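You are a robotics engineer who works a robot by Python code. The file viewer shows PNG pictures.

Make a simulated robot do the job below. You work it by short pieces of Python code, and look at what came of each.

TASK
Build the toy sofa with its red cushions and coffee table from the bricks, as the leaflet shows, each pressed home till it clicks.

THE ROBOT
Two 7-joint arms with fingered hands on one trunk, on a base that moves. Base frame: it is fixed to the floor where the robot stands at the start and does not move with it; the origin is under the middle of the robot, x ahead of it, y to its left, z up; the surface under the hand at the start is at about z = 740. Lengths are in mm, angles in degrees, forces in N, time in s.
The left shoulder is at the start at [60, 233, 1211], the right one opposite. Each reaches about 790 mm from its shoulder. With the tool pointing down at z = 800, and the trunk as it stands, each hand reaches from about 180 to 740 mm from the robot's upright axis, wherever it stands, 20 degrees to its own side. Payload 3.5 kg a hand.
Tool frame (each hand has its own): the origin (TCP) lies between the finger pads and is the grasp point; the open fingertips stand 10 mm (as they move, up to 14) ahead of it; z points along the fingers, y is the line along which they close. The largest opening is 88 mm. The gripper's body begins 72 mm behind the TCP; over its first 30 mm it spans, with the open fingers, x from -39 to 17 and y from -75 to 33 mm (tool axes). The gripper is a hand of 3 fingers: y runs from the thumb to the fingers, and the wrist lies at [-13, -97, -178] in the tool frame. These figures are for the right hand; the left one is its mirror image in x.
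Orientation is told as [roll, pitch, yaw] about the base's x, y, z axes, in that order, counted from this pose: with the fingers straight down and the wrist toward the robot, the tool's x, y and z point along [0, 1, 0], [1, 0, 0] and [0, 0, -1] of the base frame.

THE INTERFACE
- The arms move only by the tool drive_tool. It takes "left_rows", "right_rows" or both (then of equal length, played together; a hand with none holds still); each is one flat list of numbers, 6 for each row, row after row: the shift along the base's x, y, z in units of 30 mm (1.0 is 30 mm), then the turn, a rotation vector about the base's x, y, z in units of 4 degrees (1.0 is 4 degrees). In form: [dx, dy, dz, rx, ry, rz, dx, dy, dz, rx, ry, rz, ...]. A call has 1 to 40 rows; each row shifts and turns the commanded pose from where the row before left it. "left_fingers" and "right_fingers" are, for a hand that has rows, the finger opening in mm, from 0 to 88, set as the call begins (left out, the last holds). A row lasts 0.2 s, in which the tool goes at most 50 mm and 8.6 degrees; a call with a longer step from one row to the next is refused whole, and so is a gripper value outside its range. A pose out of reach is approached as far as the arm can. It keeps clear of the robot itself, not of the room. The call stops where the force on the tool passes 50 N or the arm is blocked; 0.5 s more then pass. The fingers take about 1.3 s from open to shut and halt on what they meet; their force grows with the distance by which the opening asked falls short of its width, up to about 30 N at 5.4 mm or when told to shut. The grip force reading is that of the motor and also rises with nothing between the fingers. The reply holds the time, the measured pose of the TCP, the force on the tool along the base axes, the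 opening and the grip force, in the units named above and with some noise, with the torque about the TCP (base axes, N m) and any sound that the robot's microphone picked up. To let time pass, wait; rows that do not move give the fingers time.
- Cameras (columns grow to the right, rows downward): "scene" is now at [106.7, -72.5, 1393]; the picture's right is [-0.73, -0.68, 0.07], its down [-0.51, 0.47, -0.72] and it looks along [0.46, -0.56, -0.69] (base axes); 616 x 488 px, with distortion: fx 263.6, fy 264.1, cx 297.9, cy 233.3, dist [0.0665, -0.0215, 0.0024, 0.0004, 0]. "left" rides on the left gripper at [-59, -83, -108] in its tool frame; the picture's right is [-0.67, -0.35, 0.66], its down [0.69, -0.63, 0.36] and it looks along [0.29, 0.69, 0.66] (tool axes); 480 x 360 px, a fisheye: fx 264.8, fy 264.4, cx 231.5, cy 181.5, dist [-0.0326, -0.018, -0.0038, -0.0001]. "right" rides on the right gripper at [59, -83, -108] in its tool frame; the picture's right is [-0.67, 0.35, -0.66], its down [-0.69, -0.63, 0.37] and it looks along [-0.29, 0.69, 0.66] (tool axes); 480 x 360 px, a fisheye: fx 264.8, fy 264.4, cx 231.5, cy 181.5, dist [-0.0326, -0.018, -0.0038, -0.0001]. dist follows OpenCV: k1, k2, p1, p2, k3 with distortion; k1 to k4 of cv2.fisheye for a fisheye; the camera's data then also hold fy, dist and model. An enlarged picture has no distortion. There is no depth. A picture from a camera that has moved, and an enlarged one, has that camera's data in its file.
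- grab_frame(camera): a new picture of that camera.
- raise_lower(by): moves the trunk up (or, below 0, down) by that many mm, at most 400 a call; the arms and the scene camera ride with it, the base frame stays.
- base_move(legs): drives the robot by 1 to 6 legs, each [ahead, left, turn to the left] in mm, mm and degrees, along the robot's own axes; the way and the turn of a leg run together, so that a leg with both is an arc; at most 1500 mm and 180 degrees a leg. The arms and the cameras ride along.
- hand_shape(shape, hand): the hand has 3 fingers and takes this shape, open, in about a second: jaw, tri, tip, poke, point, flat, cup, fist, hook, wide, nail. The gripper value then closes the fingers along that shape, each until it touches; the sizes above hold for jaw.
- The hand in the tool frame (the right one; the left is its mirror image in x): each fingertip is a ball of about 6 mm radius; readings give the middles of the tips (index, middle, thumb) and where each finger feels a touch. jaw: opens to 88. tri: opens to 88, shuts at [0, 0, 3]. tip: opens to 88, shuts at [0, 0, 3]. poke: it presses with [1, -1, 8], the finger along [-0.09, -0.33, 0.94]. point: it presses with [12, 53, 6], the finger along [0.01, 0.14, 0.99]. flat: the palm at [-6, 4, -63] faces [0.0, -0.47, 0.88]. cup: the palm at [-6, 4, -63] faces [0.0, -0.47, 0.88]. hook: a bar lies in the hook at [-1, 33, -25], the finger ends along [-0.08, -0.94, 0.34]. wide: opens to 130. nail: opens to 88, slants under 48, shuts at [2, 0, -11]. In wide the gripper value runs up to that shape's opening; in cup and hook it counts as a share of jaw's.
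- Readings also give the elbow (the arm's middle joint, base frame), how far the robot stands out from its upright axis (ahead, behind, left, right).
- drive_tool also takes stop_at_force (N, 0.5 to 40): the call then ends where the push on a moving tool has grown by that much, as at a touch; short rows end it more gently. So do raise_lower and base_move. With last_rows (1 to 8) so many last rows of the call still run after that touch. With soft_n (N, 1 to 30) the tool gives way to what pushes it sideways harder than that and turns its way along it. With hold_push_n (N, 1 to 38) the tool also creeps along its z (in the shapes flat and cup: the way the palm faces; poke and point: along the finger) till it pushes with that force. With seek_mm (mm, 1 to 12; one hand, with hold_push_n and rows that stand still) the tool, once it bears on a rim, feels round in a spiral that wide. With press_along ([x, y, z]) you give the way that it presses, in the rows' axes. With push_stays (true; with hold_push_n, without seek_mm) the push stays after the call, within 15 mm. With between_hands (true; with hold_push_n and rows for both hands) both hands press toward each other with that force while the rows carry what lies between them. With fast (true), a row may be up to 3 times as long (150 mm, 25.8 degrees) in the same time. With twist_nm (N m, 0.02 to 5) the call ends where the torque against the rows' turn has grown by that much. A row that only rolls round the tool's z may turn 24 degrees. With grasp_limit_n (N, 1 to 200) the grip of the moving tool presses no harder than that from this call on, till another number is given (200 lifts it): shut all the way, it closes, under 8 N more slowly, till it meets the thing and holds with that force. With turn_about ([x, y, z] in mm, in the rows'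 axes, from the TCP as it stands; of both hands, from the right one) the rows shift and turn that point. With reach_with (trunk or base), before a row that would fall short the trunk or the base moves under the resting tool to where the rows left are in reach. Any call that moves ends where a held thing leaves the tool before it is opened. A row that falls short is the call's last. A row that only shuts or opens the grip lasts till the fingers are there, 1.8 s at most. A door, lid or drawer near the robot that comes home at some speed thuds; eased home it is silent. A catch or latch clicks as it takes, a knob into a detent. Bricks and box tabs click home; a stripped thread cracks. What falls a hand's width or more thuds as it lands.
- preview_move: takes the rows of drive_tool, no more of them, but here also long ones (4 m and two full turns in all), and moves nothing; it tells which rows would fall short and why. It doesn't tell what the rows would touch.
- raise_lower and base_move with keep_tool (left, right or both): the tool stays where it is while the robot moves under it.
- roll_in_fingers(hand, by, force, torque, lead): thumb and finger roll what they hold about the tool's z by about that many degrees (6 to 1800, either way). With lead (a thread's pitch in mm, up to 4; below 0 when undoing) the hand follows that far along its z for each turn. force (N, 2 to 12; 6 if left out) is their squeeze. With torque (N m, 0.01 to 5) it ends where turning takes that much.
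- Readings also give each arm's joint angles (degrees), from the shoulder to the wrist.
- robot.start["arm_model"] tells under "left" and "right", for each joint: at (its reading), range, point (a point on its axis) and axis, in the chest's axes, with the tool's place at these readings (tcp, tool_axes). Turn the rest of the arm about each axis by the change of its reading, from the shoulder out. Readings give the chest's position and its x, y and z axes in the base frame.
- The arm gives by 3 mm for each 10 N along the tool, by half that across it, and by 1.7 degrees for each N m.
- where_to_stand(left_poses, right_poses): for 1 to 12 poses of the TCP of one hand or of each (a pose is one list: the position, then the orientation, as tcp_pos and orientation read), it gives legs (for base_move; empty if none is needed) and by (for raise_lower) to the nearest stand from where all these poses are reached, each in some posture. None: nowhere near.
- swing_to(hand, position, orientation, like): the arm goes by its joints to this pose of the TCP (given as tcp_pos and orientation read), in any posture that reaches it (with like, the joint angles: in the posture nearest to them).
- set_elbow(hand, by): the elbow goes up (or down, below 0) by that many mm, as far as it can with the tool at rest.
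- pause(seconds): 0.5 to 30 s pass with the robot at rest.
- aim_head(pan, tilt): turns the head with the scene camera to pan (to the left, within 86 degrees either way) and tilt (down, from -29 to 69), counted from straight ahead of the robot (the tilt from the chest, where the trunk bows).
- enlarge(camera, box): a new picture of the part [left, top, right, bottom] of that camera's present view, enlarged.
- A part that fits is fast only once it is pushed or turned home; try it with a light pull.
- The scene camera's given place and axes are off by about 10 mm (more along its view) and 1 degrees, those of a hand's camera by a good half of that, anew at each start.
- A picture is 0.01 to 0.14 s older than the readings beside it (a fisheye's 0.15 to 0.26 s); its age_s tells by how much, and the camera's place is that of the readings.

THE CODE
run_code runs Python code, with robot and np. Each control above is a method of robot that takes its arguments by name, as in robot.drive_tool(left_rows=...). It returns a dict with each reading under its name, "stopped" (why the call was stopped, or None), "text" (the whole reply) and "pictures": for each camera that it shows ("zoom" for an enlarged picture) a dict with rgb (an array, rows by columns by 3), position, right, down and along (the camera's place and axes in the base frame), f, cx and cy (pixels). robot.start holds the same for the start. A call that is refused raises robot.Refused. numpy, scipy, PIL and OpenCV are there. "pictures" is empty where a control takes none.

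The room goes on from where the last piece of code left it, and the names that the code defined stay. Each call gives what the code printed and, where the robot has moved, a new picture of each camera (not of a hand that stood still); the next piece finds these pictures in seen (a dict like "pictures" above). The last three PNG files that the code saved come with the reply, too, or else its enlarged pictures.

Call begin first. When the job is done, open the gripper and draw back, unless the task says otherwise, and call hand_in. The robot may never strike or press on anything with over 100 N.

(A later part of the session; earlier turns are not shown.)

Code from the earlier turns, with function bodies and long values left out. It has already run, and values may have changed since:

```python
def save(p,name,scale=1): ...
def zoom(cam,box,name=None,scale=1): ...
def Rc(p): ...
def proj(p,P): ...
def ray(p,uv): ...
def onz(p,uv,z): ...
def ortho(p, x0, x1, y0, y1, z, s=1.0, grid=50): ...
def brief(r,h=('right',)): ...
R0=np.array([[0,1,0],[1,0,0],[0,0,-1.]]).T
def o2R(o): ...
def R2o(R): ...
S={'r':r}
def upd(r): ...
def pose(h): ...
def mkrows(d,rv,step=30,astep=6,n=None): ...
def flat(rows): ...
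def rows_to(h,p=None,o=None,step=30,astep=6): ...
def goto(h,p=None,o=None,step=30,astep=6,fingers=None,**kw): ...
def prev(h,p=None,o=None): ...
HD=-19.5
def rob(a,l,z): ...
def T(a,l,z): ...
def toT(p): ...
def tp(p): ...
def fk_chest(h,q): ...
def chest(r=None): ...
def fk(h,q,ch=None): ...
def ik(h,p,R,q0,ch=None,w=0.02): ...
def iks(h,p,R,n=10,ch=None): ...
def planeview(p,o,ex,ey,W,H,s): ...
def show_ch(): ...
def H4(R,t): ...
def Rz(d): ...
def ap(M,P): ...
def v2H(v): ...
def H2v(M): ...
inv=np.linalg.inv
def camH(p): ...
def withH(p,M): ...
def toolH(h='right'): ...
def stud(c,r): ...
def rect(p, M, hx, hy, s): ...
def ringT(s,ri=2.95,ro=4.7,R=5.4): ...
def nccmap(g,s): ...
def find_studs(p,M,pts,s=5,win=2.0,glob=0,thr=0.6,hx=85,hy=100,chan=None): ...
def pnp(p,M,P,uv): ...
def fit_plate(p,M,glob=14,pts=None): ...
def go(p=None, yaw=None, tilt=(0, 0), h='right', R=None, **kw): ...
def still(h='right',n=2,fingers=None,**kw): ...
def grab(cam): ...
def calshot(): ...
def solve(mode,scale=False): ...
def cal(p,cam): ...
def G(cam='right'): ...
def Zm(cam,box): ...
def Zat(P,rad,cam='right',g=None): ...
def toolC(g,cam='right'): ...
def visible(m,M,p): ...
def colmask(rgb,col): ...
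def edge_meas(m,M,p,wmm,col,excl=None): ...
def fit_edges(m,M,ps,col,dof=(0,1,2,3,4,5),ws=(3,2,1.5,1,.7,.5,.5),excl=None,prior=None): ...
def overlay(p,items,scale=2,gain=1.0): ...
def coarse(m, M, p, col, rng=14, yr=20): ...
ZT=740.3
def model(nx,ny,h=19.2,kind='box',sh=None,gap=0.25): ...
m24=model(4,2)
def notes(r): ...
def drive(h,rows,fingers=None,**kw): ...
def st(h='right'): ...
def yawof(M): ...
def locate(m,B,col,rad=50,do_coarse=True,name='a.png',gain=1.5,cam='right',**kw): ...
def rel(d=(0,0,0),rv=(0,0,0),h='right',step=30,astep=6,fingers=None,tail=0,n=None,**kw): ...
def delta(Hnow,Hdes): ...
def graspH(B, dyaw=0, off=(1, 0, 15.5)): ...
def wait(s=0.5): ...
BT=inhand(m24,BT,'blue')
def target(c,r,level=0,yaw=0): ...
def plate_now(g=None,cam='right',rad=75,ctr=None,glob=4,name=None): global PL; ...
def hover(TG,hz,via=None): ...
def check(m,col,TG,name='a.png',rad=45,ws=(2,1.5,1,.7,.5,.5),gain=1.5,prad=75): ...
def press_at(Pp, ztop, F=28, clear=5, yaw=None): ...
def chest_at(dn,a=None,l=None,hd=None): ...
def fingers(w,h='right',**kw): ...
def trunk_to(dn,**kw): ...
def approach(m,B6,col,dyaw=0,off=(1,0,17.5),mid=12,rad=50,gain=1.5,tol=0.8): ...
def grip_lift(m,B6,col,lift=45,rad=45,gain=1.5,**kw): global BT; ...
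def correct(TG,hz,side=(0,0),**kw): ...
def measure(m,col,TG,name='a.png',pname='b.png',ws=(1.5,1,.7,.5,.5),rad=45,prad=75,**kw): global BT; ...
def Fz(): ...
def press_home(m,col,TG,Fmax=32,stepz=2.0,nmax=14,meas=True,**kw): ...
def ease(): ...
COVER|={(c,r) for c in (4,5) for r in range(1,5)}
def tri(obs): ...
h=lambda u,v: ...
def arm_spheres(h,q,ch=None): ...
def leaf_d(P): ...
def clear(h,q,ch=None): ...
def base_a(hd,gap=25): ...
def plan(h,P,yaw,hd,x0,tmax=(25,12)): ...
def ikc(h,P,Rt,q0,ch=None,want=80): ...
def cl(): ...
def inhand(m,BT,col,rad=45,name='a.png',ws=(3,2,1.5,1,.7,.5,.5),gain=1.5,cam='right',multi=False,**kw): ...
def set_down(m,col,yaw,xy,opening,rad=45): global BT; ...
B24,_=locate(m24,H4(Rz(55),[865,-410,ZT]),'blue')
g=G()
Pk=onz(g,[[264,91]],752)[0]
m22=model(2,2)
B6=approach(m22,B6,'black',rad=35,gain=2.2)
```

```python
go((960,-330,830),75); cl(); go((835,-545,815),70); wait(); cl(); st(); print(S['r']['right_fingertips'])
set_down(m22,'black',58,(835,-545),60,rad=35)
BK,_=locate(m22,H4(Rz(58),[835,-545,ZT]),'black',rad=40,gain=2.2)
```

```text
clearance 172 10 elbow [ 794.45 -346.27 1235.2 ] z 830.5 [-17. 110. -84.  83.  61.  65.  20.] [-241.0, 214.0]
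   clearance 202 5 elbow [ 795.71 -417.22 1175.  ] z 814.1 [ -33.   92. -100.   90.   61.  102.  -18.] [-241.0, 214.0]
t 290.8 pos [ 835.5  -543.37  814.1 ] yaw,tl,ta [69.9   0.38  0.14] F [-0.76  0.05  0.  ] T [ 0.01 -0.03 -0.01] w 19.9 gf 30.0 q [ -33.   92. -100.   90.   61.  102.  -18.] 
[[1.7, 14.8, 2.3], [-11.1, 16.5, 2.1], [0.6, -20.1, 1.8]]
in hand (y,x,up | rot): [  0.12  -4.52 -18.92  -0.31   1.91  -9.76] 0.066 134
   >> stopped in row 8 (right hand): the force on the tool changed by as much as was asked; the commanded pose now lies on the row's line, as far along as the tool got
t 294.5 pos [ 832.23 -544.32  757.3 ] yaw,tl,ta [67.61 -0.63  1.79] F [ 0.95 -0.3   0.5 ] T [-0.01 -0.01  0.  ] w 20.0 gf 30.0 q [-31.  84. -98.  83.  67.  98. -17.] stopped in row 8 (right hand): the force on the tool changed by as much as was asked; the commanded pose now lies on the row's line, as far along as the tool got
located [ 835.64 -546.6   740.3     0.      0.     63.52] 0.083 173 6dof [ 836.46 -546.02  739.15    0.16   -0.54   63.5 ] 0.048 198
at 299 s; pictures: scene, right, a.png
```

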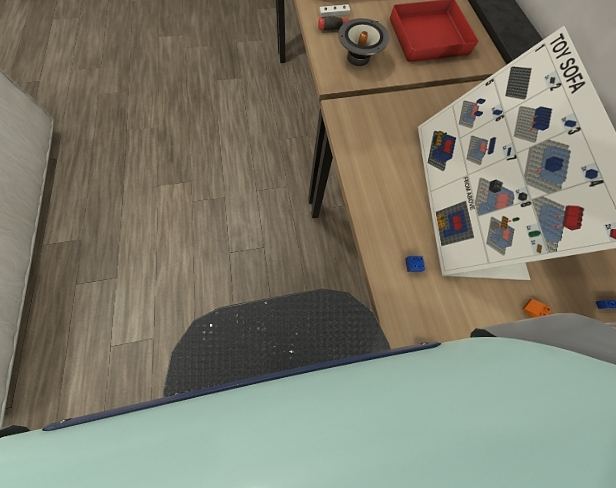

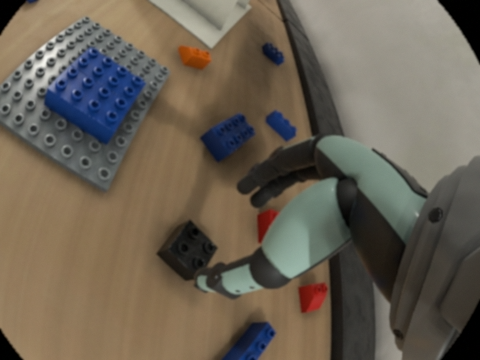

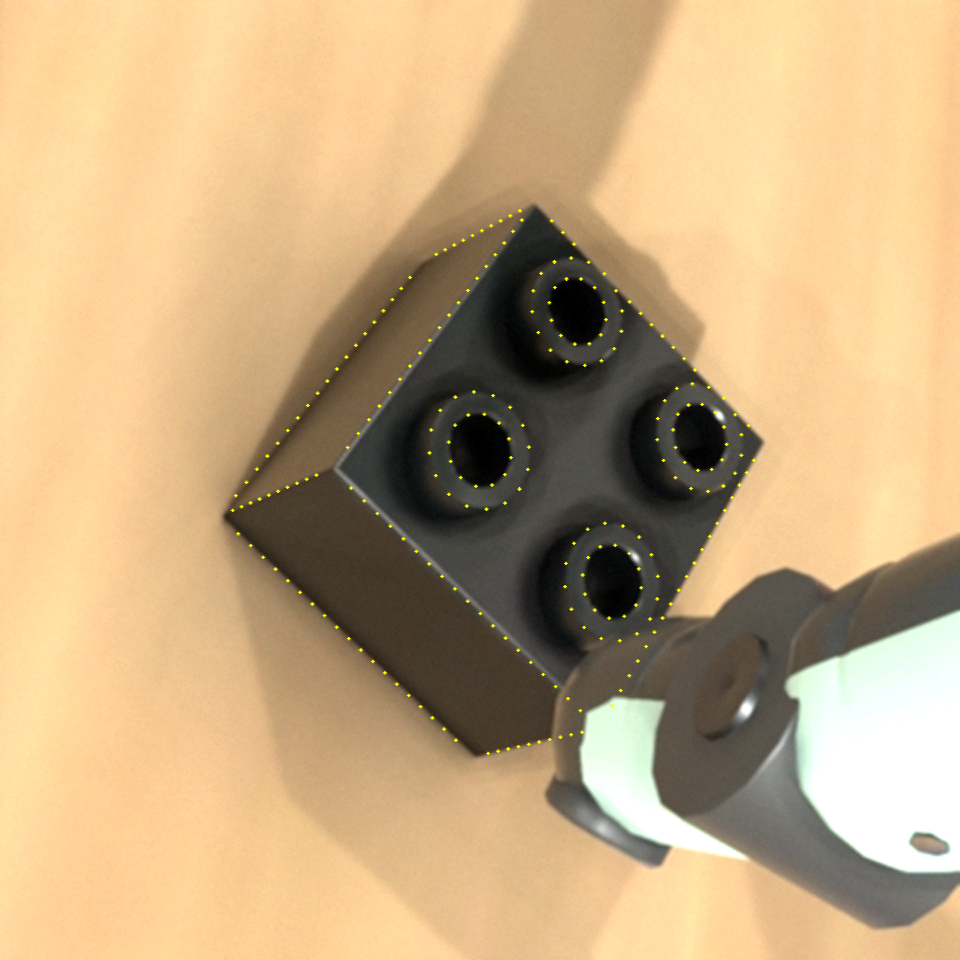

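```python
go((900,-420,900),75,fingers=80); trunk_to(390); cl()
r=upd(robot.base_move(legs=[[0,190,0]])); notes(r); print(toT(rob(0,0,0)))
hd=S['r']['robot x, y, heading'][2]-HD
r=upd(robot.base_move(legs=[[0,0,-hd]])); notes(r); print(toT(rob(0,0,0)),r['robot x, y, heading'][2]-HD); st()
tg=rob(480,-200,1080); q,e,c=ikc('right',toT(tg),Rz(30)@R0,[62,42,-42,100,88,-87,39]); print(toT(tg),q.round(),e,c)
upd(robot.aim_head(pan=0,tilt=45))
```

```text
[-390.0, 64.0] [  -2.94  -27.03 1315.6 ] 0.6875658564108561 [393.0, 264.0, 532.0, 676.0] [-117.29  -62.43 1270.2 ] [ 899.31 -419.78 1047.6 ]
   clearance 192 21 elbow [ 772.07 -372.33 1445.9 ] z 1047.6 [-27. 121. -93. 102.  60.  80.   4.] [-390.0, 64.0]
[  70.3  -392.65    0.  ]
[  74.43 -391.72    0.  ] 1.5
t 309.3 pos [   61.31 -1030.23  1048.2 ] yaw,tl,ta [-13.6   -0.41   0.  ] F [ 0.43 -1.23  1.3 ] T [-0.    0.01 -0.03] w 78.7 gf 0.0 q [-27. 121. -93. 102.  60.  80.   4.] 
[ 559.5  -579.09 1080.  ] [ 41.  56. -37. 110.  79. -80.  45.] 0.004673061122740254 377.0427066801236
at 311 s; pictures: scene, right, left
```

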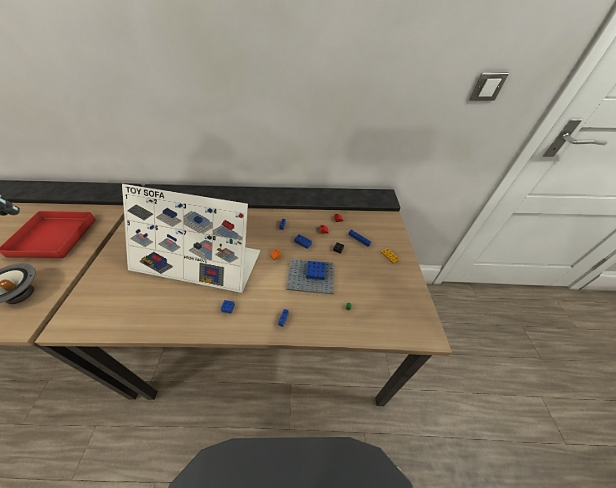

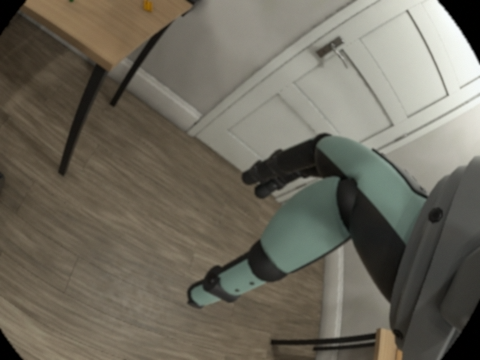

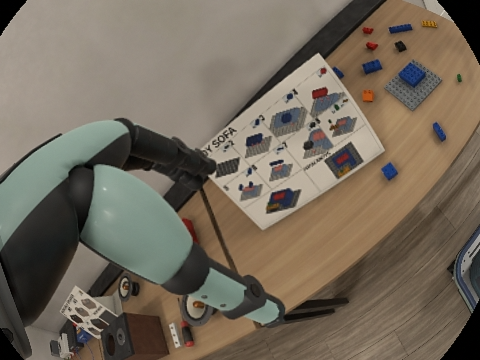

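```python
r=upd(robot.swing_to(hand='right',position=list(map(float,tg)),orientation=[0,0,HD+30],like=list(map(float,q)))); notes(r); st()
r=upd(robot.base_move(legs=[[0,0,-1.5],[158,0,0]],stop_at_force=8)); notes(r); print(toT(rob(0,0,0)),r['robot x, y, heading'][2]-HD)
trunk_to(150); cl()
go((866,-410,805),55.6,fingers=88); wait(); st(); cl()
B,B6=locate(m24,B24,'blue')
```

```text
Traceback (most recent call last):
  File "code68", line 2, in <module>
    r=upd(robot.swing_to(hand='right',position=list(map(float,tg)),orientation=[0,0,HD+30],like=list(map(float,q)))); notes(r); st()
          ~~~~~~~~~~~~~~^^^^^^^^^^^^^^^^^^^^^^^^^^^^^^^^^^^^^^^^^^^^^^^^^^^^^^^^^^^^^^^^^^^^^^^^^^^^^^^^^^^^^^^^^^^
Refused: it found no way there; nothing moved
at 311 s; pictures: scene
```

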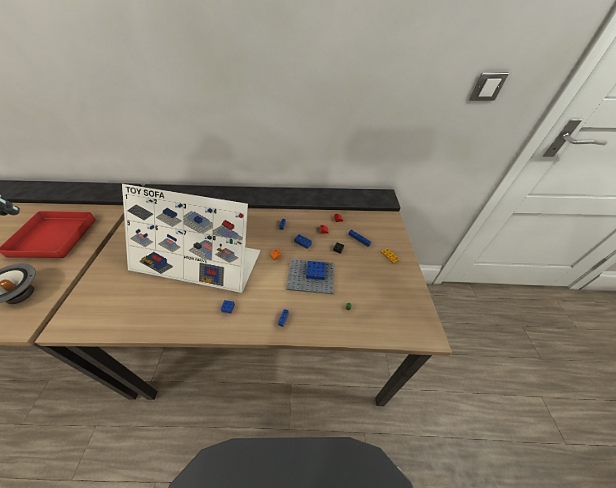

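```python
mid=rob(350,-560,1080); print(prev('right',mid,[0,0,HD+5]))
go(toT(mid),5); st()
try:
    r=upd(robot.swing_to(hand='right',position=list(map(float,tg)),orientation=[0,0,HD+30],like=list(map(float,q)))); notes(r); st()
except robot.Refused as ex: print(ex)
```

```text
every row is in reach
right fingertips at the last pose, as now bent (base frame): [[144.0, -1041.0, 1077.0], [139.0, -1055.0, 1077.0], [52.0, -1023.0, 1078.0]]
t 313.6 pos [ 442.53 -943.5  1080.5 ] yaw,tl,ta [4.9  0.22 0.18] F [-0.22  0.03  0.2 ] T [-0.03  0.02  0.  ] w 78.7 gf 0.1 q [-41. 137. -19.  97.  51.  25.  61.] 
t 316.8 pos [ 558.72 -579.01 1080.2 ] yaw,tl,ta [29.8   0.04 -0.14] F [ 0.08 -1.14  0.2 ] T [-0.02 -0.02  0.  ] w 78.7 gf 0.0 q [ 42.  58. -39. 111.  79. -78.  47.]
at 317 s; pictures: scene, right
```

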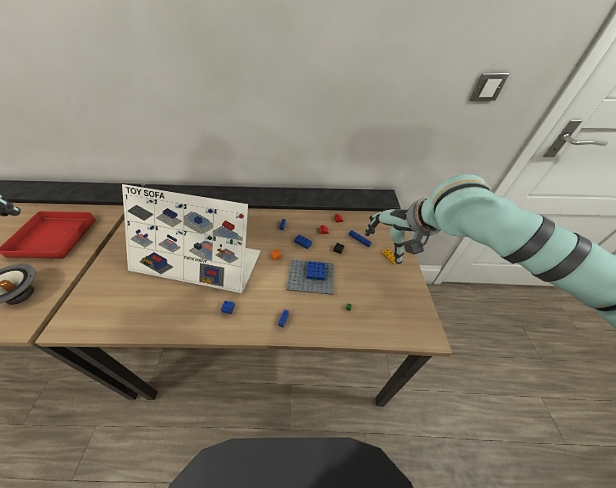

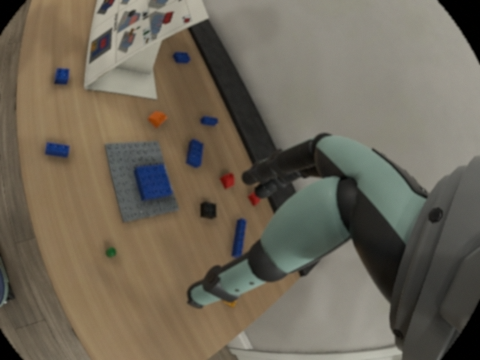

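```python
r=upd(robot.base_move(legs=[[0,0,-1.5],[158,0,0]],stop_at_force=8)); notes(r); print(toT(rob(0,0,0)),r['robot x, y, heading'][2]-HD)
trunk_to(150); cl()
go((866,-410,805),55.6,fingers=88); wait(); st(); cl()
B,B6=locate(m24,B24,'blue')
```

```text
[ 235.17 -395.38    0.  ] -0.3000000000000007
[-150.0, 305.0] [  42.58    2.88 1066.8 ] 14.146378376357331 [545.0, 259.0, 545.0, 564.0] [ 563.    -12.91 1030.4 ] [ 711.76 -593.87  841.5 ]
   clearance 336 21 elbow [ 476.62 -890.58 1011.3 ] z 841.5 [ 53.  74. -40. 129.  78. -75.  60.] [-150.0, 305.0]
t 328.0 pos [ 870.43 -405.93  803.9 ] yaw,tl,ta [55.7   0.03 -0.22] F [-0.81 -0.39 -0.5 ] T [0.   0.02 0.  ] w 87.1 gf 0.0 q [ 77.  30. -50.  71.  89. -70.  11.] 
   clearance 172 21 elbow [ 613.56 -690.71  966.1 ] z 803.9 [ 77.  30. -50.  71.  89. -70.  11.] [-150.0, 305.0]
located [ 864.79 -410.37  740.3     0.      0.     55.65] 0.109 245 6dof [ 865.7  -410.16  739.03   -0.24   -0.43   55.74] 0.057 357
at 328 s; pictures: scene, right, left, a.png
```

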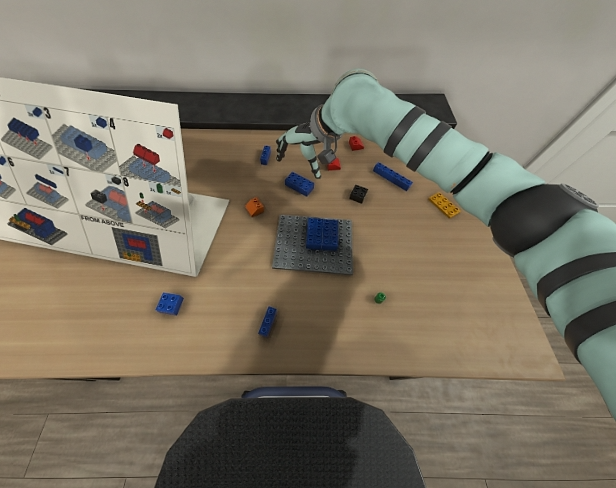

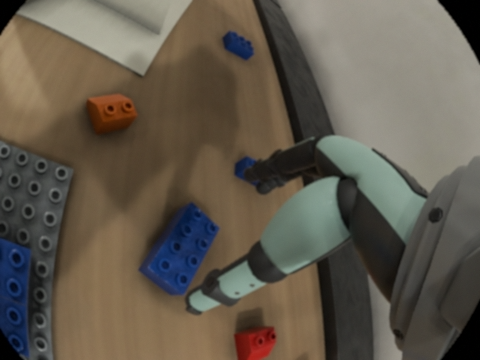

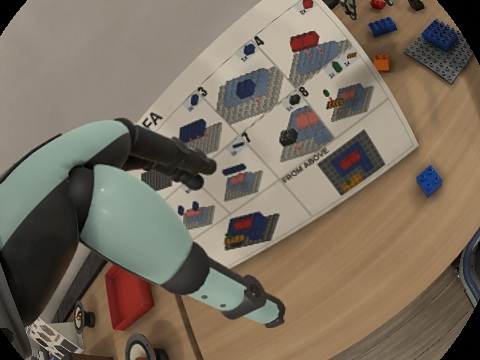

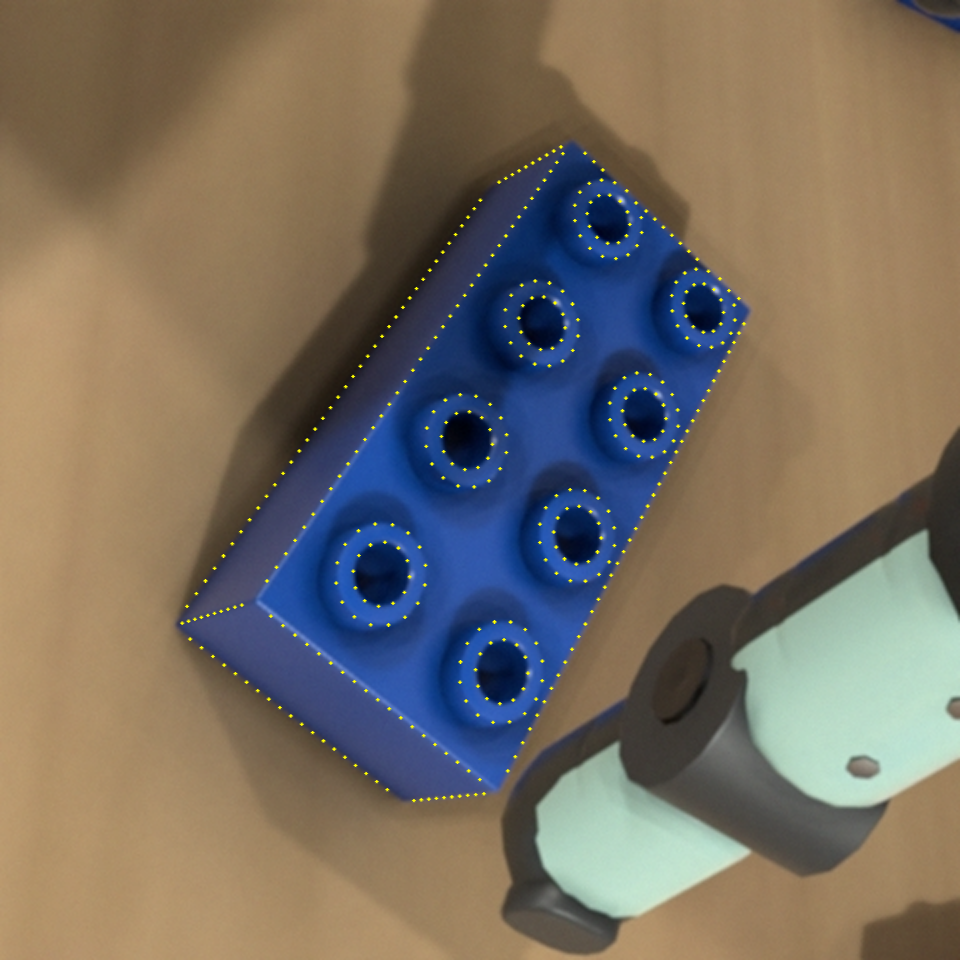

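```python
B6=approach(m24,B6,'blue')
grip_lift(m24,B6,'blue',lift=55)
TG=target(2.5,2.5)
hover(TG,45); cl(); measure(m24,'blue',TG)
correct(TG,27,side=(0,1.2)); wait(); measure(m24,'blue',TG); st()
```

```text
located [ 867.24 -410.87  739.04   -0.23   -0.43   53.63] 0.169 124 6dof [ 867.95 -411.07  738.66   -0.99   -1.01   54.02] 0.167 129
  to go [  1.78   2.76 -11.11] [-0.03 -0.29 -1.62]
located [ 867.27 -409.41  738.63   -1.     -1.     55.61] 0.121 201 6dof [ 867.48 -409.12  738.1    -0.33   -0.53   55.57] 0.078 262
  to go [-0.2  -0.42 -0.13] [-0.09  0.02  1.39]
t 332.5 pos [ 867.05 -407.76  756.5 ] yaw,tl,ta [54.2  0.  -0. ] F [ 0.1  -0.28  0.8 ] T [-0.01 -0.03  0.03] w 87.1 gf 0.1 q [ 73.  29. -51.  69.  84. -65.   9.] 
t 335.0 pos [ 867.01 -407.67  756.8 ] yaw,tl,ta [54.1   0.06 -0.08] F [ 0.13 -0.06  0.9 ] T [-0.02  0.02 -0.02] w 52.9 gf 30.7 q [ 73.  29. -51.  69.  84. -65.   9.] 
[[4.7, 35.3, 1.4], [-9.5, 35.2, 3.5], [1.3, -28.6, 2.8]] [[5.2, 37.8, 5.5], [-8.8, 37.8, 2.9], [0.8, -31.7, 3.2]]
t 337.1 pos [ 866.53 -409.01  811.4 ] yaw,tl,ta [54.2  0.  -0. ] F [ 0.24  0.51 -1.1 ] T [-0.04  0.02  0.01] w 52.9 gf 29.8 q [ 77.  32. -50.  74.  88. -71.  15.] 
in hand (y,x,up | rot): [  4.3   -0.56 -17.81  -0.09  -0.41   0.41] 0.061 260
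t 340.0 pos [ 724.77 -407.12  808.7 ] yaw,tl,ta [-5.5   0.1   0.01] F [ 0.69  0.14 -0.8 ] T [-0.    0.01  0.02] w 52.9 gf 30.0 q [  72.   30.  -61.  114.   76. -130.  134.] 
   clearance 124 23 elbow [ 599.96 -692.45  936.1 ] z 808.7 [  72.   30.  -61.  114.   76. -130.  134.] [-150.0, 305.0]
in hand (y,x,up | rot): [  4.01  -0.42 -17.67  -0.01  -0.32   0.45] 0.045 316
plate [ 709.81 -438.47  751.78   -0.12    0.11   -4.94] 0.22 39
ERR (plate axes) [ 0.71  0.9  45.24  0.15 -0.35 -0.17]
  corr [ -0.61   0.35 -18.22] [-0.12  0.36  0.17]
in hand (y,x,up | rot): [  3.89  -0.44 -17.54   0.02  -0.29   0.46] 0.053 297
plate [ 709.97 -438.58  750.35   -0.13    0.21   -5.  ] 0.22 35
ERR (plate axes) [-0.7   1.52 28.22  0.07  0.22 -0.17]
t 341.6 pos [ 724.38 -406.62  790.6 ] yaw,tl,ta [-5.5   0.72 -0.13] F [-0.12 -0.26  0.  ] T [-0.01 -0.   -0.01] w 52.9 gf 30.3 q [  71.   30.  -62.  112.   73. -128.  133.]
at 342 s; pictures: scene, right, a.png, b.png
```

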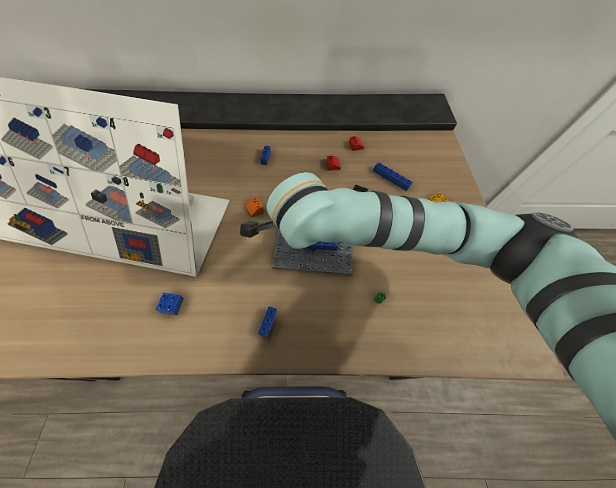

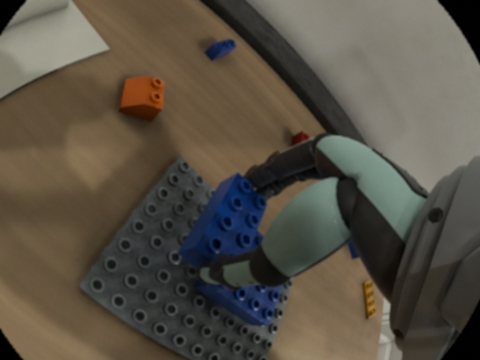

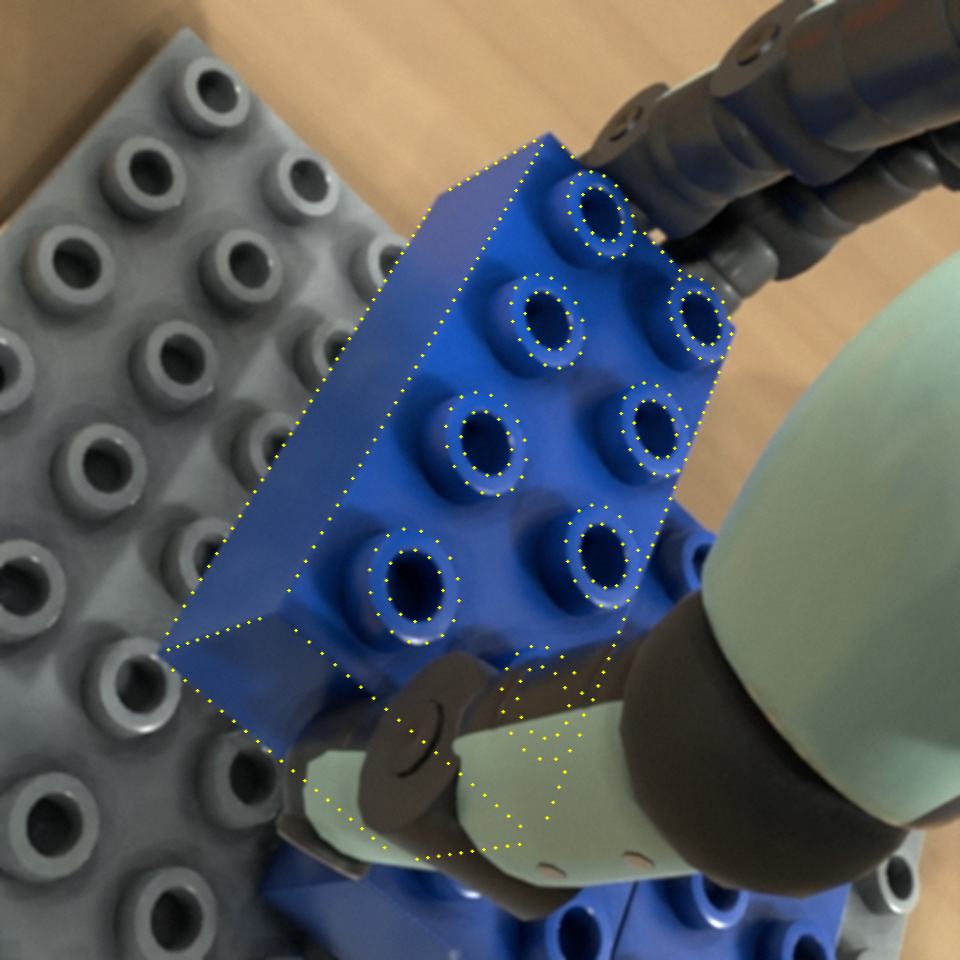

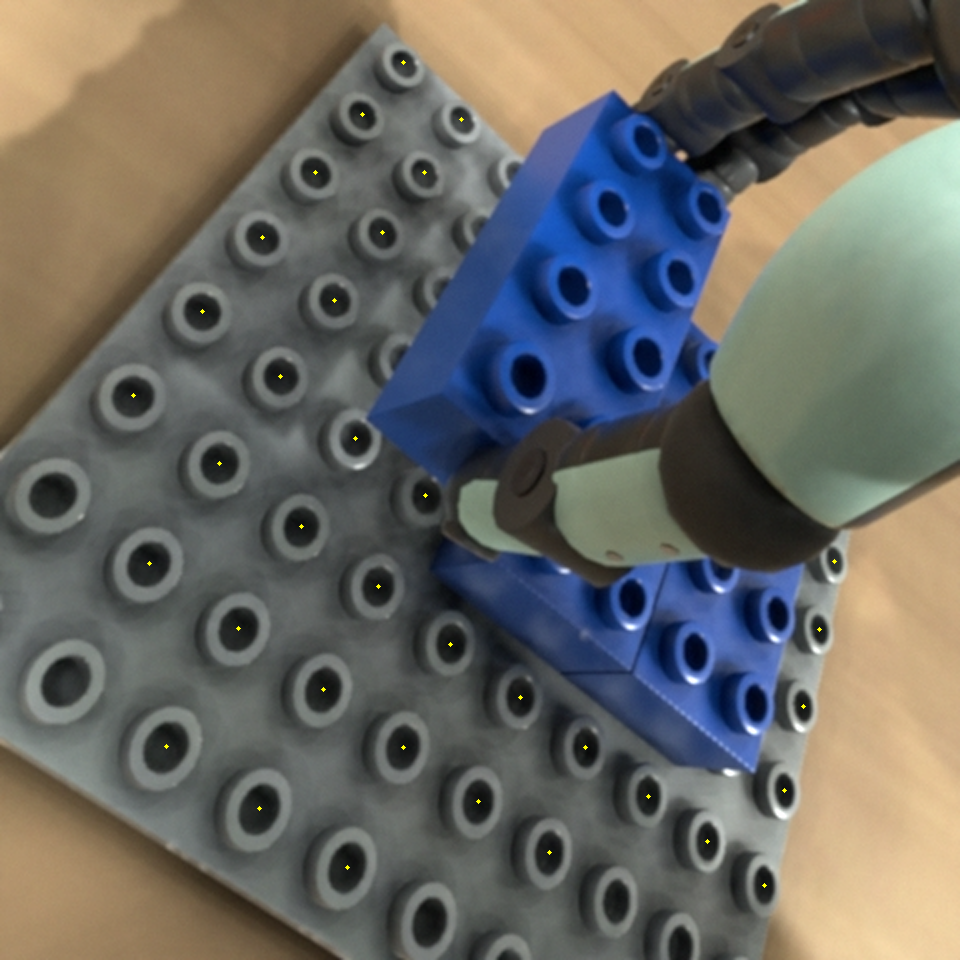

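```python
def seat(m,col,TG,side=(0,0),heights=((14,1.0),(6.5,0.3)),last=3.0,tol=0.9,**kw):
    s=np.array(side,float)
    for hz,k in heights:
        correct(TG,hz,side=s*k); wait(); measure(m,col,TG,**kw); st()
        if abs(Fz())>4: print('unexpected force'); return False
    if np.abs(S['E'][:2]-s*heights[-1][1]).max()>0.7 or np.abs(S['E'][3:]).max()>1.2:
        correct(TG,heights[-1][0],side=s*heights[-1][1]); wait(); measure(m,col,TG,**kw); st()
    correct(TG,last,side=s*.1); wait(); measure(m,col,TG,**kw); st()
    return np.abs(S['E'][:2]).max()<tol
if seat(m24,'blue',TG,side=(0,1)): print(press_home(m24,'blue',TG))
```

```text
corr [  0.53  -0.59 -14.23] [-0.09 -0.21  0.17]
in hand (y,x,up | rot): [  3.9   -0.4  -17.55   0.05  -0.28   0.46] 0.053 281
plate [ 709.25 -438.26  750.35   -0.18    0.24   -4.86] 0.21 33
ERR (plate axes) [-0.2  -0.08 13.22  0.06 -0.2   0.31]
t 343.0 pos [ 724.17 -408.71  777.5 ] yaw,tl,ta [-5.    0.3   0.03] F [-0.04  0.41  0.7 ] T [0.02 0.02 0.  ] w 52.9 gf 30.0 q [  69.   30.  -63.  112.   69. -125.  130.] 
  corr [ 0.28  0.38 -6.71] [-0.04  0.21 -0.31]
in hand (y,x,up | rot): [  3.86  -0.37 -17.48   0.03  -0.29   0.45] 0.05 291
plate [ 709.35 -438.18  752.27   -0.08    0.2    -4.87] 0.21 33
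ERR (plate axes) [-0.31  0.47  6.76 -0.01 -0.17 -0.19]
t 344.3 pos [ 724.96 -408.85  769.5 ] yaw,tl,ta [-5.5   0.32 -0.17] F [-0.21 -0.6   0.3 ] T [-0.03  0.01  0.01] w 52.9 gf 30.6 q [  69.   29.  -64.  111.   68. -124.  130.] 
  corr [ 0.31 -0.42 -3.75] [0.03 0.17 0.19]
in hand (y,x,up | rot): [  3.93  -0.47 -17.45   0.    -0.38   0.53] 0.05 297
plate [ 710.84 -439.75  750.83   -0.13    0.13   -5.13] 0.26 33
ERR (plate axes) [-0.05 -0.01  3.54 -0.15  0.19  0.07]
t 345.4 pos [ 726.09 -408.14  767.8 ] yaw,tl,ta [-5.5   0.92 -0.21] F [ 0.76 -0.05  0.3 ] T [ 0.01 -0.02 -0.02] w 52.7 gf 30.0 q [  69.   29.  -64.  110.   68. -123.  130.] 
t 346.3 pos [ 726.09 -408.14  767.4 ] yaw,tl,ta [-5.5   0.83 -0.22] F [ 0.54 -0.02  4.6 ] T [-0.   -0.08  0.03] w 52.7 gf 29.7 q [  69.   29.  -64.  110.   68. -123.  130.] 
in hand (y,x,up | rot): [  3.93  -0.41 -17.21   0.12  -0.41   0.52] 0.05 296
plate [ 710.78 -439.75  750.9    -0.13    0.12   -5.13] 0.29 33
ERR (plate axes) [-0.06 -0.01  3.4  -0.03  0.09  0.08]
t 347.2 pos [ 724.45 -408.61  765.2 ] yaw,tl,ta [-5.5   0.73 -0.23] F [-0.36  0.72 10.1 ] T [-0.04 -0.04 -0.03] w 52.7 gf 30.0 q [  68.   29.  -64.  110.   67. -123.  129.] 
in hand (y,x,up | rot): [  3.98  -0.65 -16.99  -0.07  -0.34   0.56] 0.052 292
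plate [ 710.02 -438.68  751.47   -0.12    0.28   -5.1 ] 0.28 32
ERR (plate axes) [ 0.03 -0.05  3.04 -0.21  0.04  0.1 ]
t 348.1 pos [ 724.57 -408.36  764.9 ] yaw,tl,ta [-5.5   0.73 -0.23] F [-0.23 -1.14 11.  ] T [ 0.02 -0.06 -0.03] w 52.7 gf 30.0 q [  68.   29.  -64.  110.   67. -123.  129.] 
in hand (y,x,up | rot): [  3.86  -0.97 -16.81  -0.43  -0.28   0.6 ] 0.054 291
plate [ 710.12 -438.67  751.47   -0.11    0.24   -5.06] 0.27 32
ERR (plate axes) [ 0.03 -0.06  2.91 -0.59  0.07  0.09]
t 349.1 pos [ 725.07 -407.97  764.7 ] yaw,tl,ta [-5.6   0.52 -0.15] F [-0.92 -0.11 16.9 ] T [ 0.   -0.04 -0.02] w 52.7 gf 30.4 q [  68.   29.  -64.  110.   67. -122.  129.] 
in hand (y,x,up | rot): [  3.66  -1.13 -16.37  -0.65  -0.15   0.59] 0.06 292
plate [ 711.46 -439.28  750.27   -0.08    0.26   -5.01] 0.25 32
ERR (plate axes) [-0.03 -0.07  2.73 -0.77  0.07  0.09]
t 350.0 pos [ 724.85 -407.94  763.5 ] yaw,tl,ta [-5.4   0.42 -0.16] F [-0.6   0.21 17.6 ] T [-0.03 -0.03  0.02] w 52.1 gf 29.7 q [  68.   29.  -64.  110.   66. -122.  129.] 
in hand (y,x,up | rot): [  3.73  -1.36 -15.95  -0.47  -0.16   0.42] 0.057 293
plate [ 710.71 -438.85  750.86   -0.08    0.26   -5.06] 0.26 32
ERR (plate axes) [-0.03 -0.1   2.51 -0.53  0.12  0.04]
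   >> heard: click
t 350.9 pos [ 725.71 -406.47  762.3 ] yaw,tl,ta [-5.4   0.42 -0.16] F [-1.29 -0.25 18.1 ] T [-0.03 -0.04  0.06] w 52.1 gf 29.4 q [  68.   29.  -64.  110.   66. -122.  129.] 
in hand (y,x,up | rot): [  3.88  -1.15 -15.68   0.03  -0.32   0.28] 0.063 291
plate [ 710.1  -438.12  750.18   -0.11    0.19   -5.1 ] 0.3 31
ERR (plate axes) [-0.15  0.09  0.14 -0.04 -0.07 -0.04]
True
at 351 s; pictures: scene, right, a.png, b.png
```

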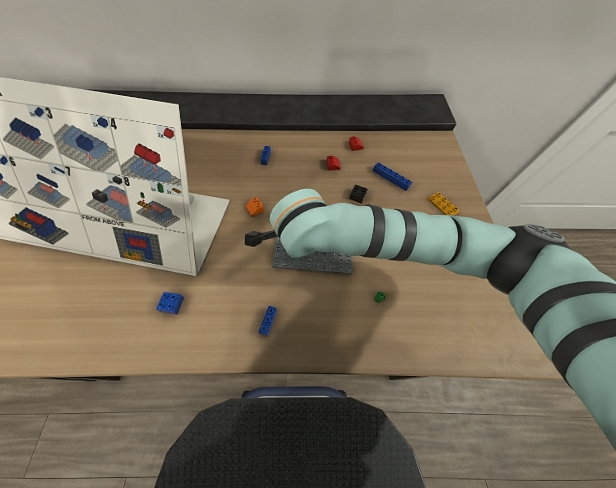

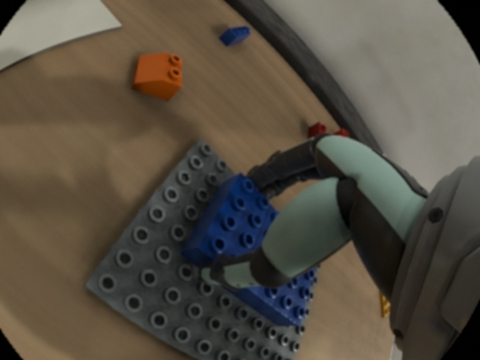

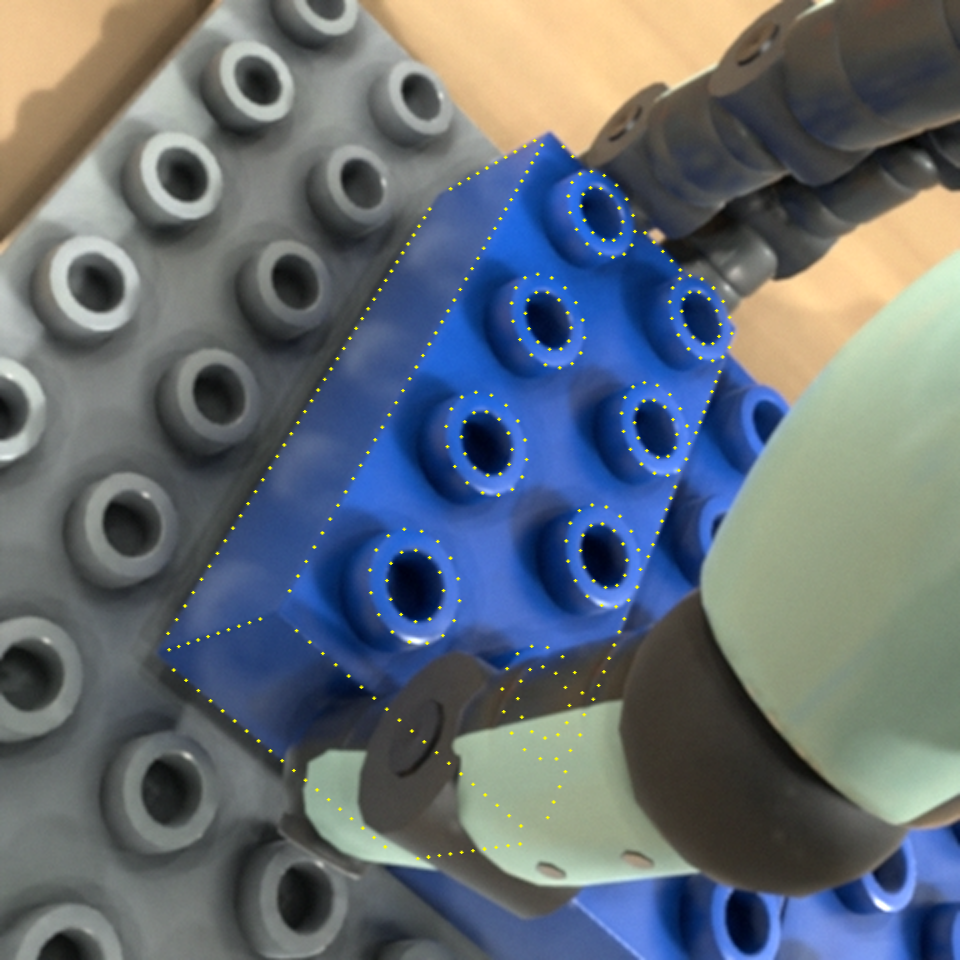

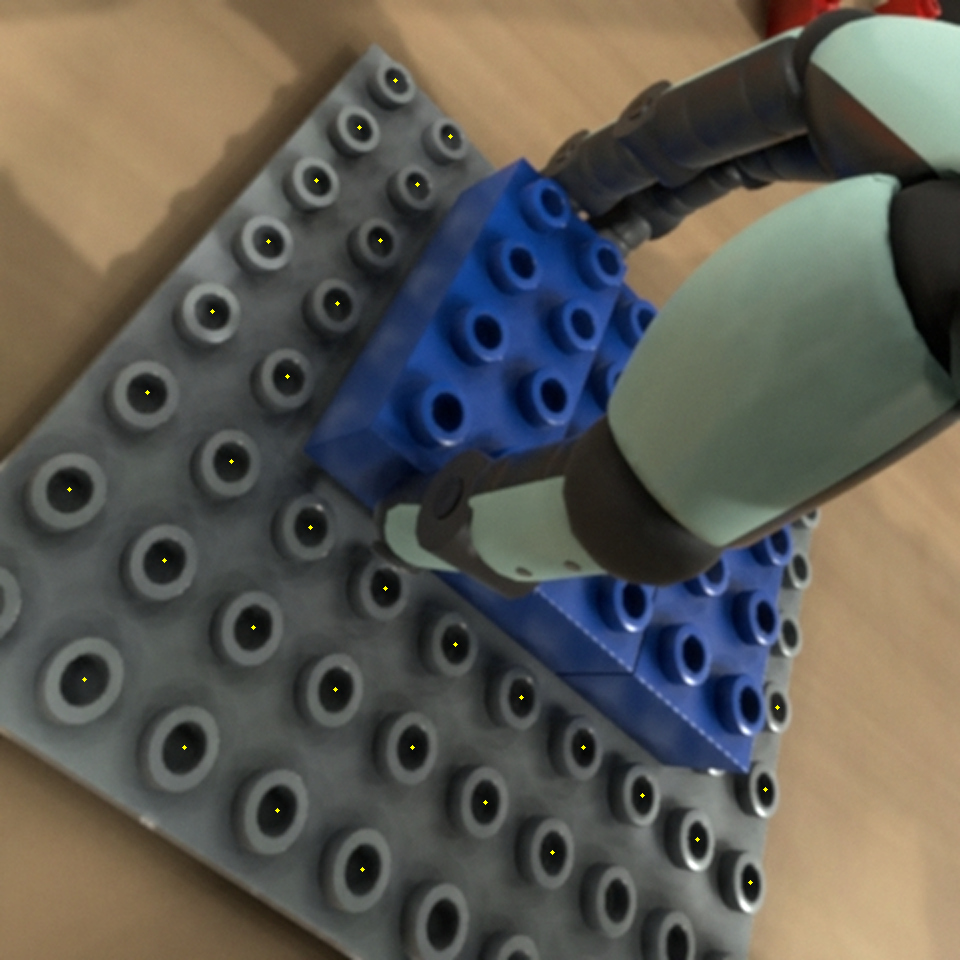

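```python
def release(w,up=30):
    ease(); still(n=1,fingers=w); rel([0,0,up],step=10); wait()
release(82)
COVER|={(c,r) for c in (2,3) for r in range(1,5)}
check(m24,'blue',TG)
go((700,-420,840),40); trunk_to(210,keep_tool='right')
q,e,c=ikc('right',np.array([585,-170,758.]),Rz(80)@R0,S['r']['right_joint angles']); print(q.round(),e,c)
go((590,-300,830),80,fingers=60); cl()
go((585,-190,810),80); wait(); cl(); st()
B,B6=locate(m22,H4(Rz(80),[585,-170,ZT]),'blue',rad=45,yr=44)
```

```text
t 352.9 pos [ 725.2  -408.34  763.  ] yaw,tl,ta [-5.3   0.53 -0.25] F [-0.67  0.4   2.  ] T [ 0.01 -0.02  0.09] w 52.0 gf 30.0 q [  68.   29.  -64.  110.   67. -122.  129.] 
plate [ 708.92 -439.42  751.96   -0.16    0.25   -5.28] 0.28 32
placed brick vs target [ 0.77 -0.55 -1.   -0.19 -0.36  0.15] 0.061 313 | z,tilt only [-0.02  0.04 -0.08  0.26  0.15  0.  ] 0.058 294
[-210.0, 245.0] [  17.24    3.45 1133.5 ] 9.154660875173965 [527.0, 259.0, 521.0, 434.0] [ 564.62  -12.97 1087.4 ] [ 700.65 -418.1   839.7 ]
[ 66.   0. -74.  78.  64. -60.  25.] 0.7109064261568975 57.128073563924445
   clearance 91 21 elbow [ 562.12 -685.37  981.1 ] z 830.0 [ 64.  26. -67. 111.  73. -72.  33.] [-210.0, 245.0]
   clearance 83 21 elbow [ 560.57 -576.12  979.2 ] z 811.5 [ 69.   6. -70.  89.  69. -70.  32.] [-210.0, 245.0]
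t 363.6 pos [ 585.3  -189.71  811.5 ] yaw,tl,ta [80.    0.03 -0.2 ] F [0.09 0.35 0.  ] T [-0.03 -0.02  0.01] w 57.9 gf 0.0 q [ 69.   6. -70.  89.  69. -70.  32.] 
located [ 582.81 -174.39  740.3     0.      0.     80.78] 0.11 164 6dof [ 583.7  -173.31  738.57   -0.01   -0.39   80.68] 0.036 212
at 364 s; pictures: scene, right, left, a.png
```

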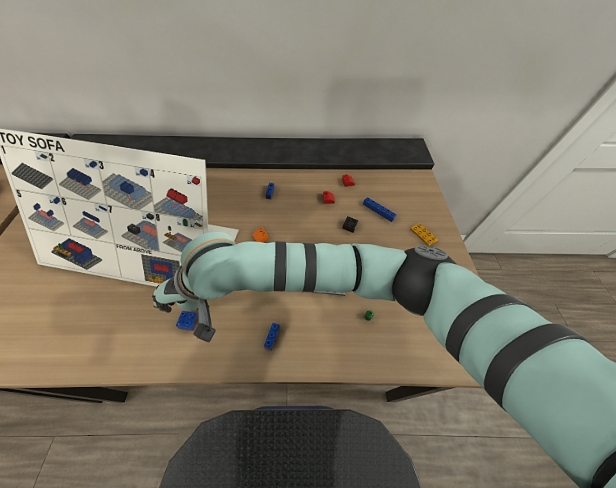

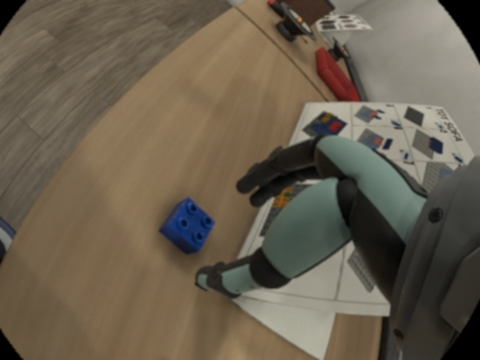

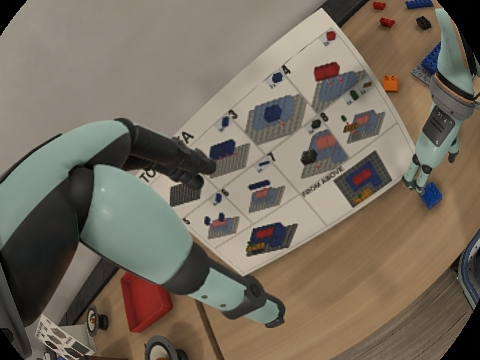

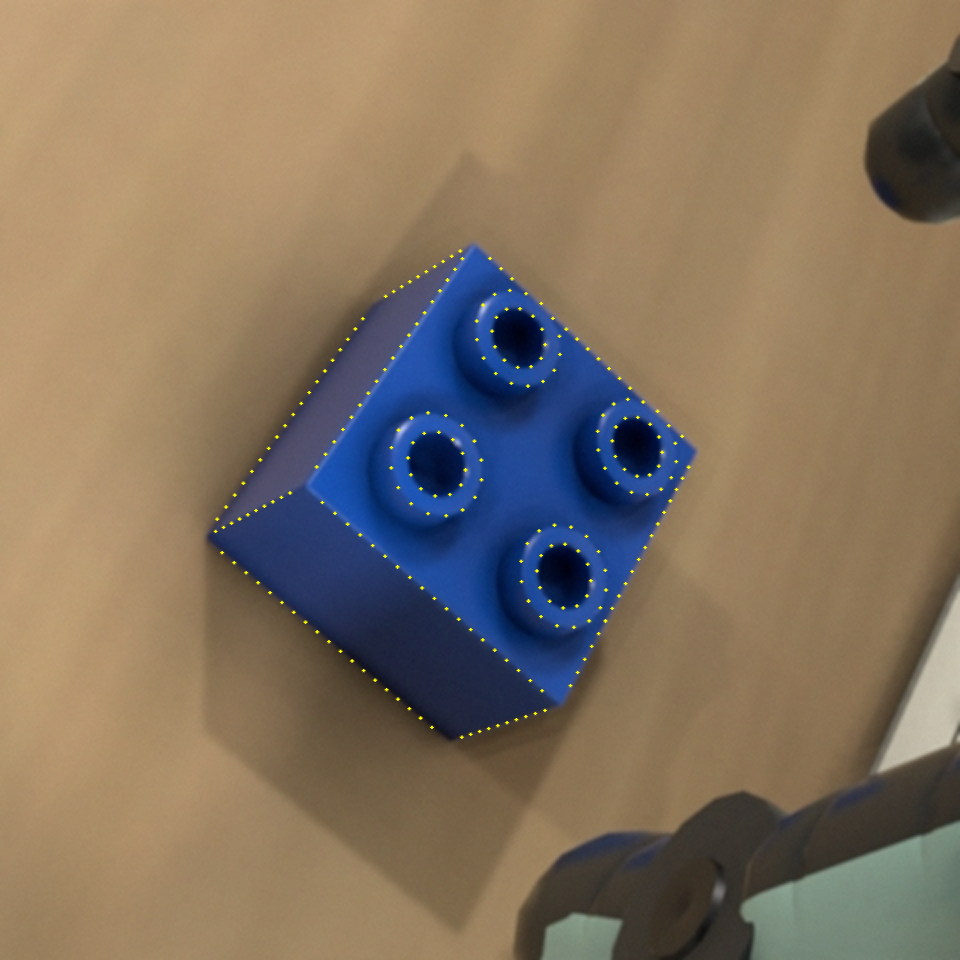

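```python
B6=approach(m22,B6,'blue',rad=35); cl()
grip_lift(m22,B6,'blue',lift=55,rad=35,grasp_limit_n=12); wait(1); BT=inhand(m22,BT,'blue',rad=35); print(S['r']['right_fingertips'])
```

```text
located [ 584.75 -172.71  738.57   -0.01   -0.39   80.73] 0.041 208 6dof [ 584.82 -172.7   738.43   -0.23   -0.21   80.68] 0.031 215
  to go [ -0.01   0.63 -11.24] [ 0.21 -0.17  0.27]
located [ 585.85 -170.21  738.44   -0.23   -0.22   80.39] 0.16 103 6dof [ 584.47 -171.45  740.41   -0.28   -0.38   80.8 ] 0.037 203
  to go [ 0.35  0.17 -0.12] [-0.25 -0.18 -0.06]
t 368.6 pos [ 583.71 -172.66  757.4 ] yaw,tl,ta [80.9   0.17  0.23] F [ 1.03 -0.8   0.  ] T [ 0.01 -0.02  0.01] w 57.9 gf 0.1 q [ 65.   1. -73.  78.  64. -61.  24.] 
   clearance 60 21 elbow [ 541.58 -555.16  957.2 ] z 757.4 [ 65.   1. -73.  78.  64. -61.  24.] [-210.0, 245.0]
t 371.7 pos [ 583.71 -172.66  757.4 ] yaw,tl,ta [80.9   0.17  0.23] F [0.2  0.92 0.6 ] T [-0.03  0.01 -0.03] w 27.1 gf 12.2 q [ 65.   1. -73.  78.  64. -61.  24.] 
[[4.6, 14.0, 3.4], [-8.7, 14.0, 2.7], [0.1, -16.9, 2.3]] [[4.3, 18.1, 3.0], [-9.0, 18.2, 3.2], [0.6, -21.3, 1.4]]
t 373.9 pos [ 583.21 -170.93  810.9 ] yaw,tl,ta [80.9   0.17  0.23] F [-0.98  0.08 -0.6 ] T [-0.01 -0.   -0.01] w 27.1 gf 12.4 q [ 70.   2. -70.  85.  69. -68.  30.] 
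in hand (y,x,up | rot): [ -0.06  -1.66 -17.48  -0.42  -0.28   0.21] 0.049 179
in hand (y,x,up | rot): [ -0.09  -1.66 -17.42  -0.42  -0.28   0.2 ] 0.048 175
[[4.3, 18.1, 3.0], [-9.0, 18.2, 3.2], [0.6, -21.3, 1.4]]
at 375 s; pictures: scene, right, a.png
```

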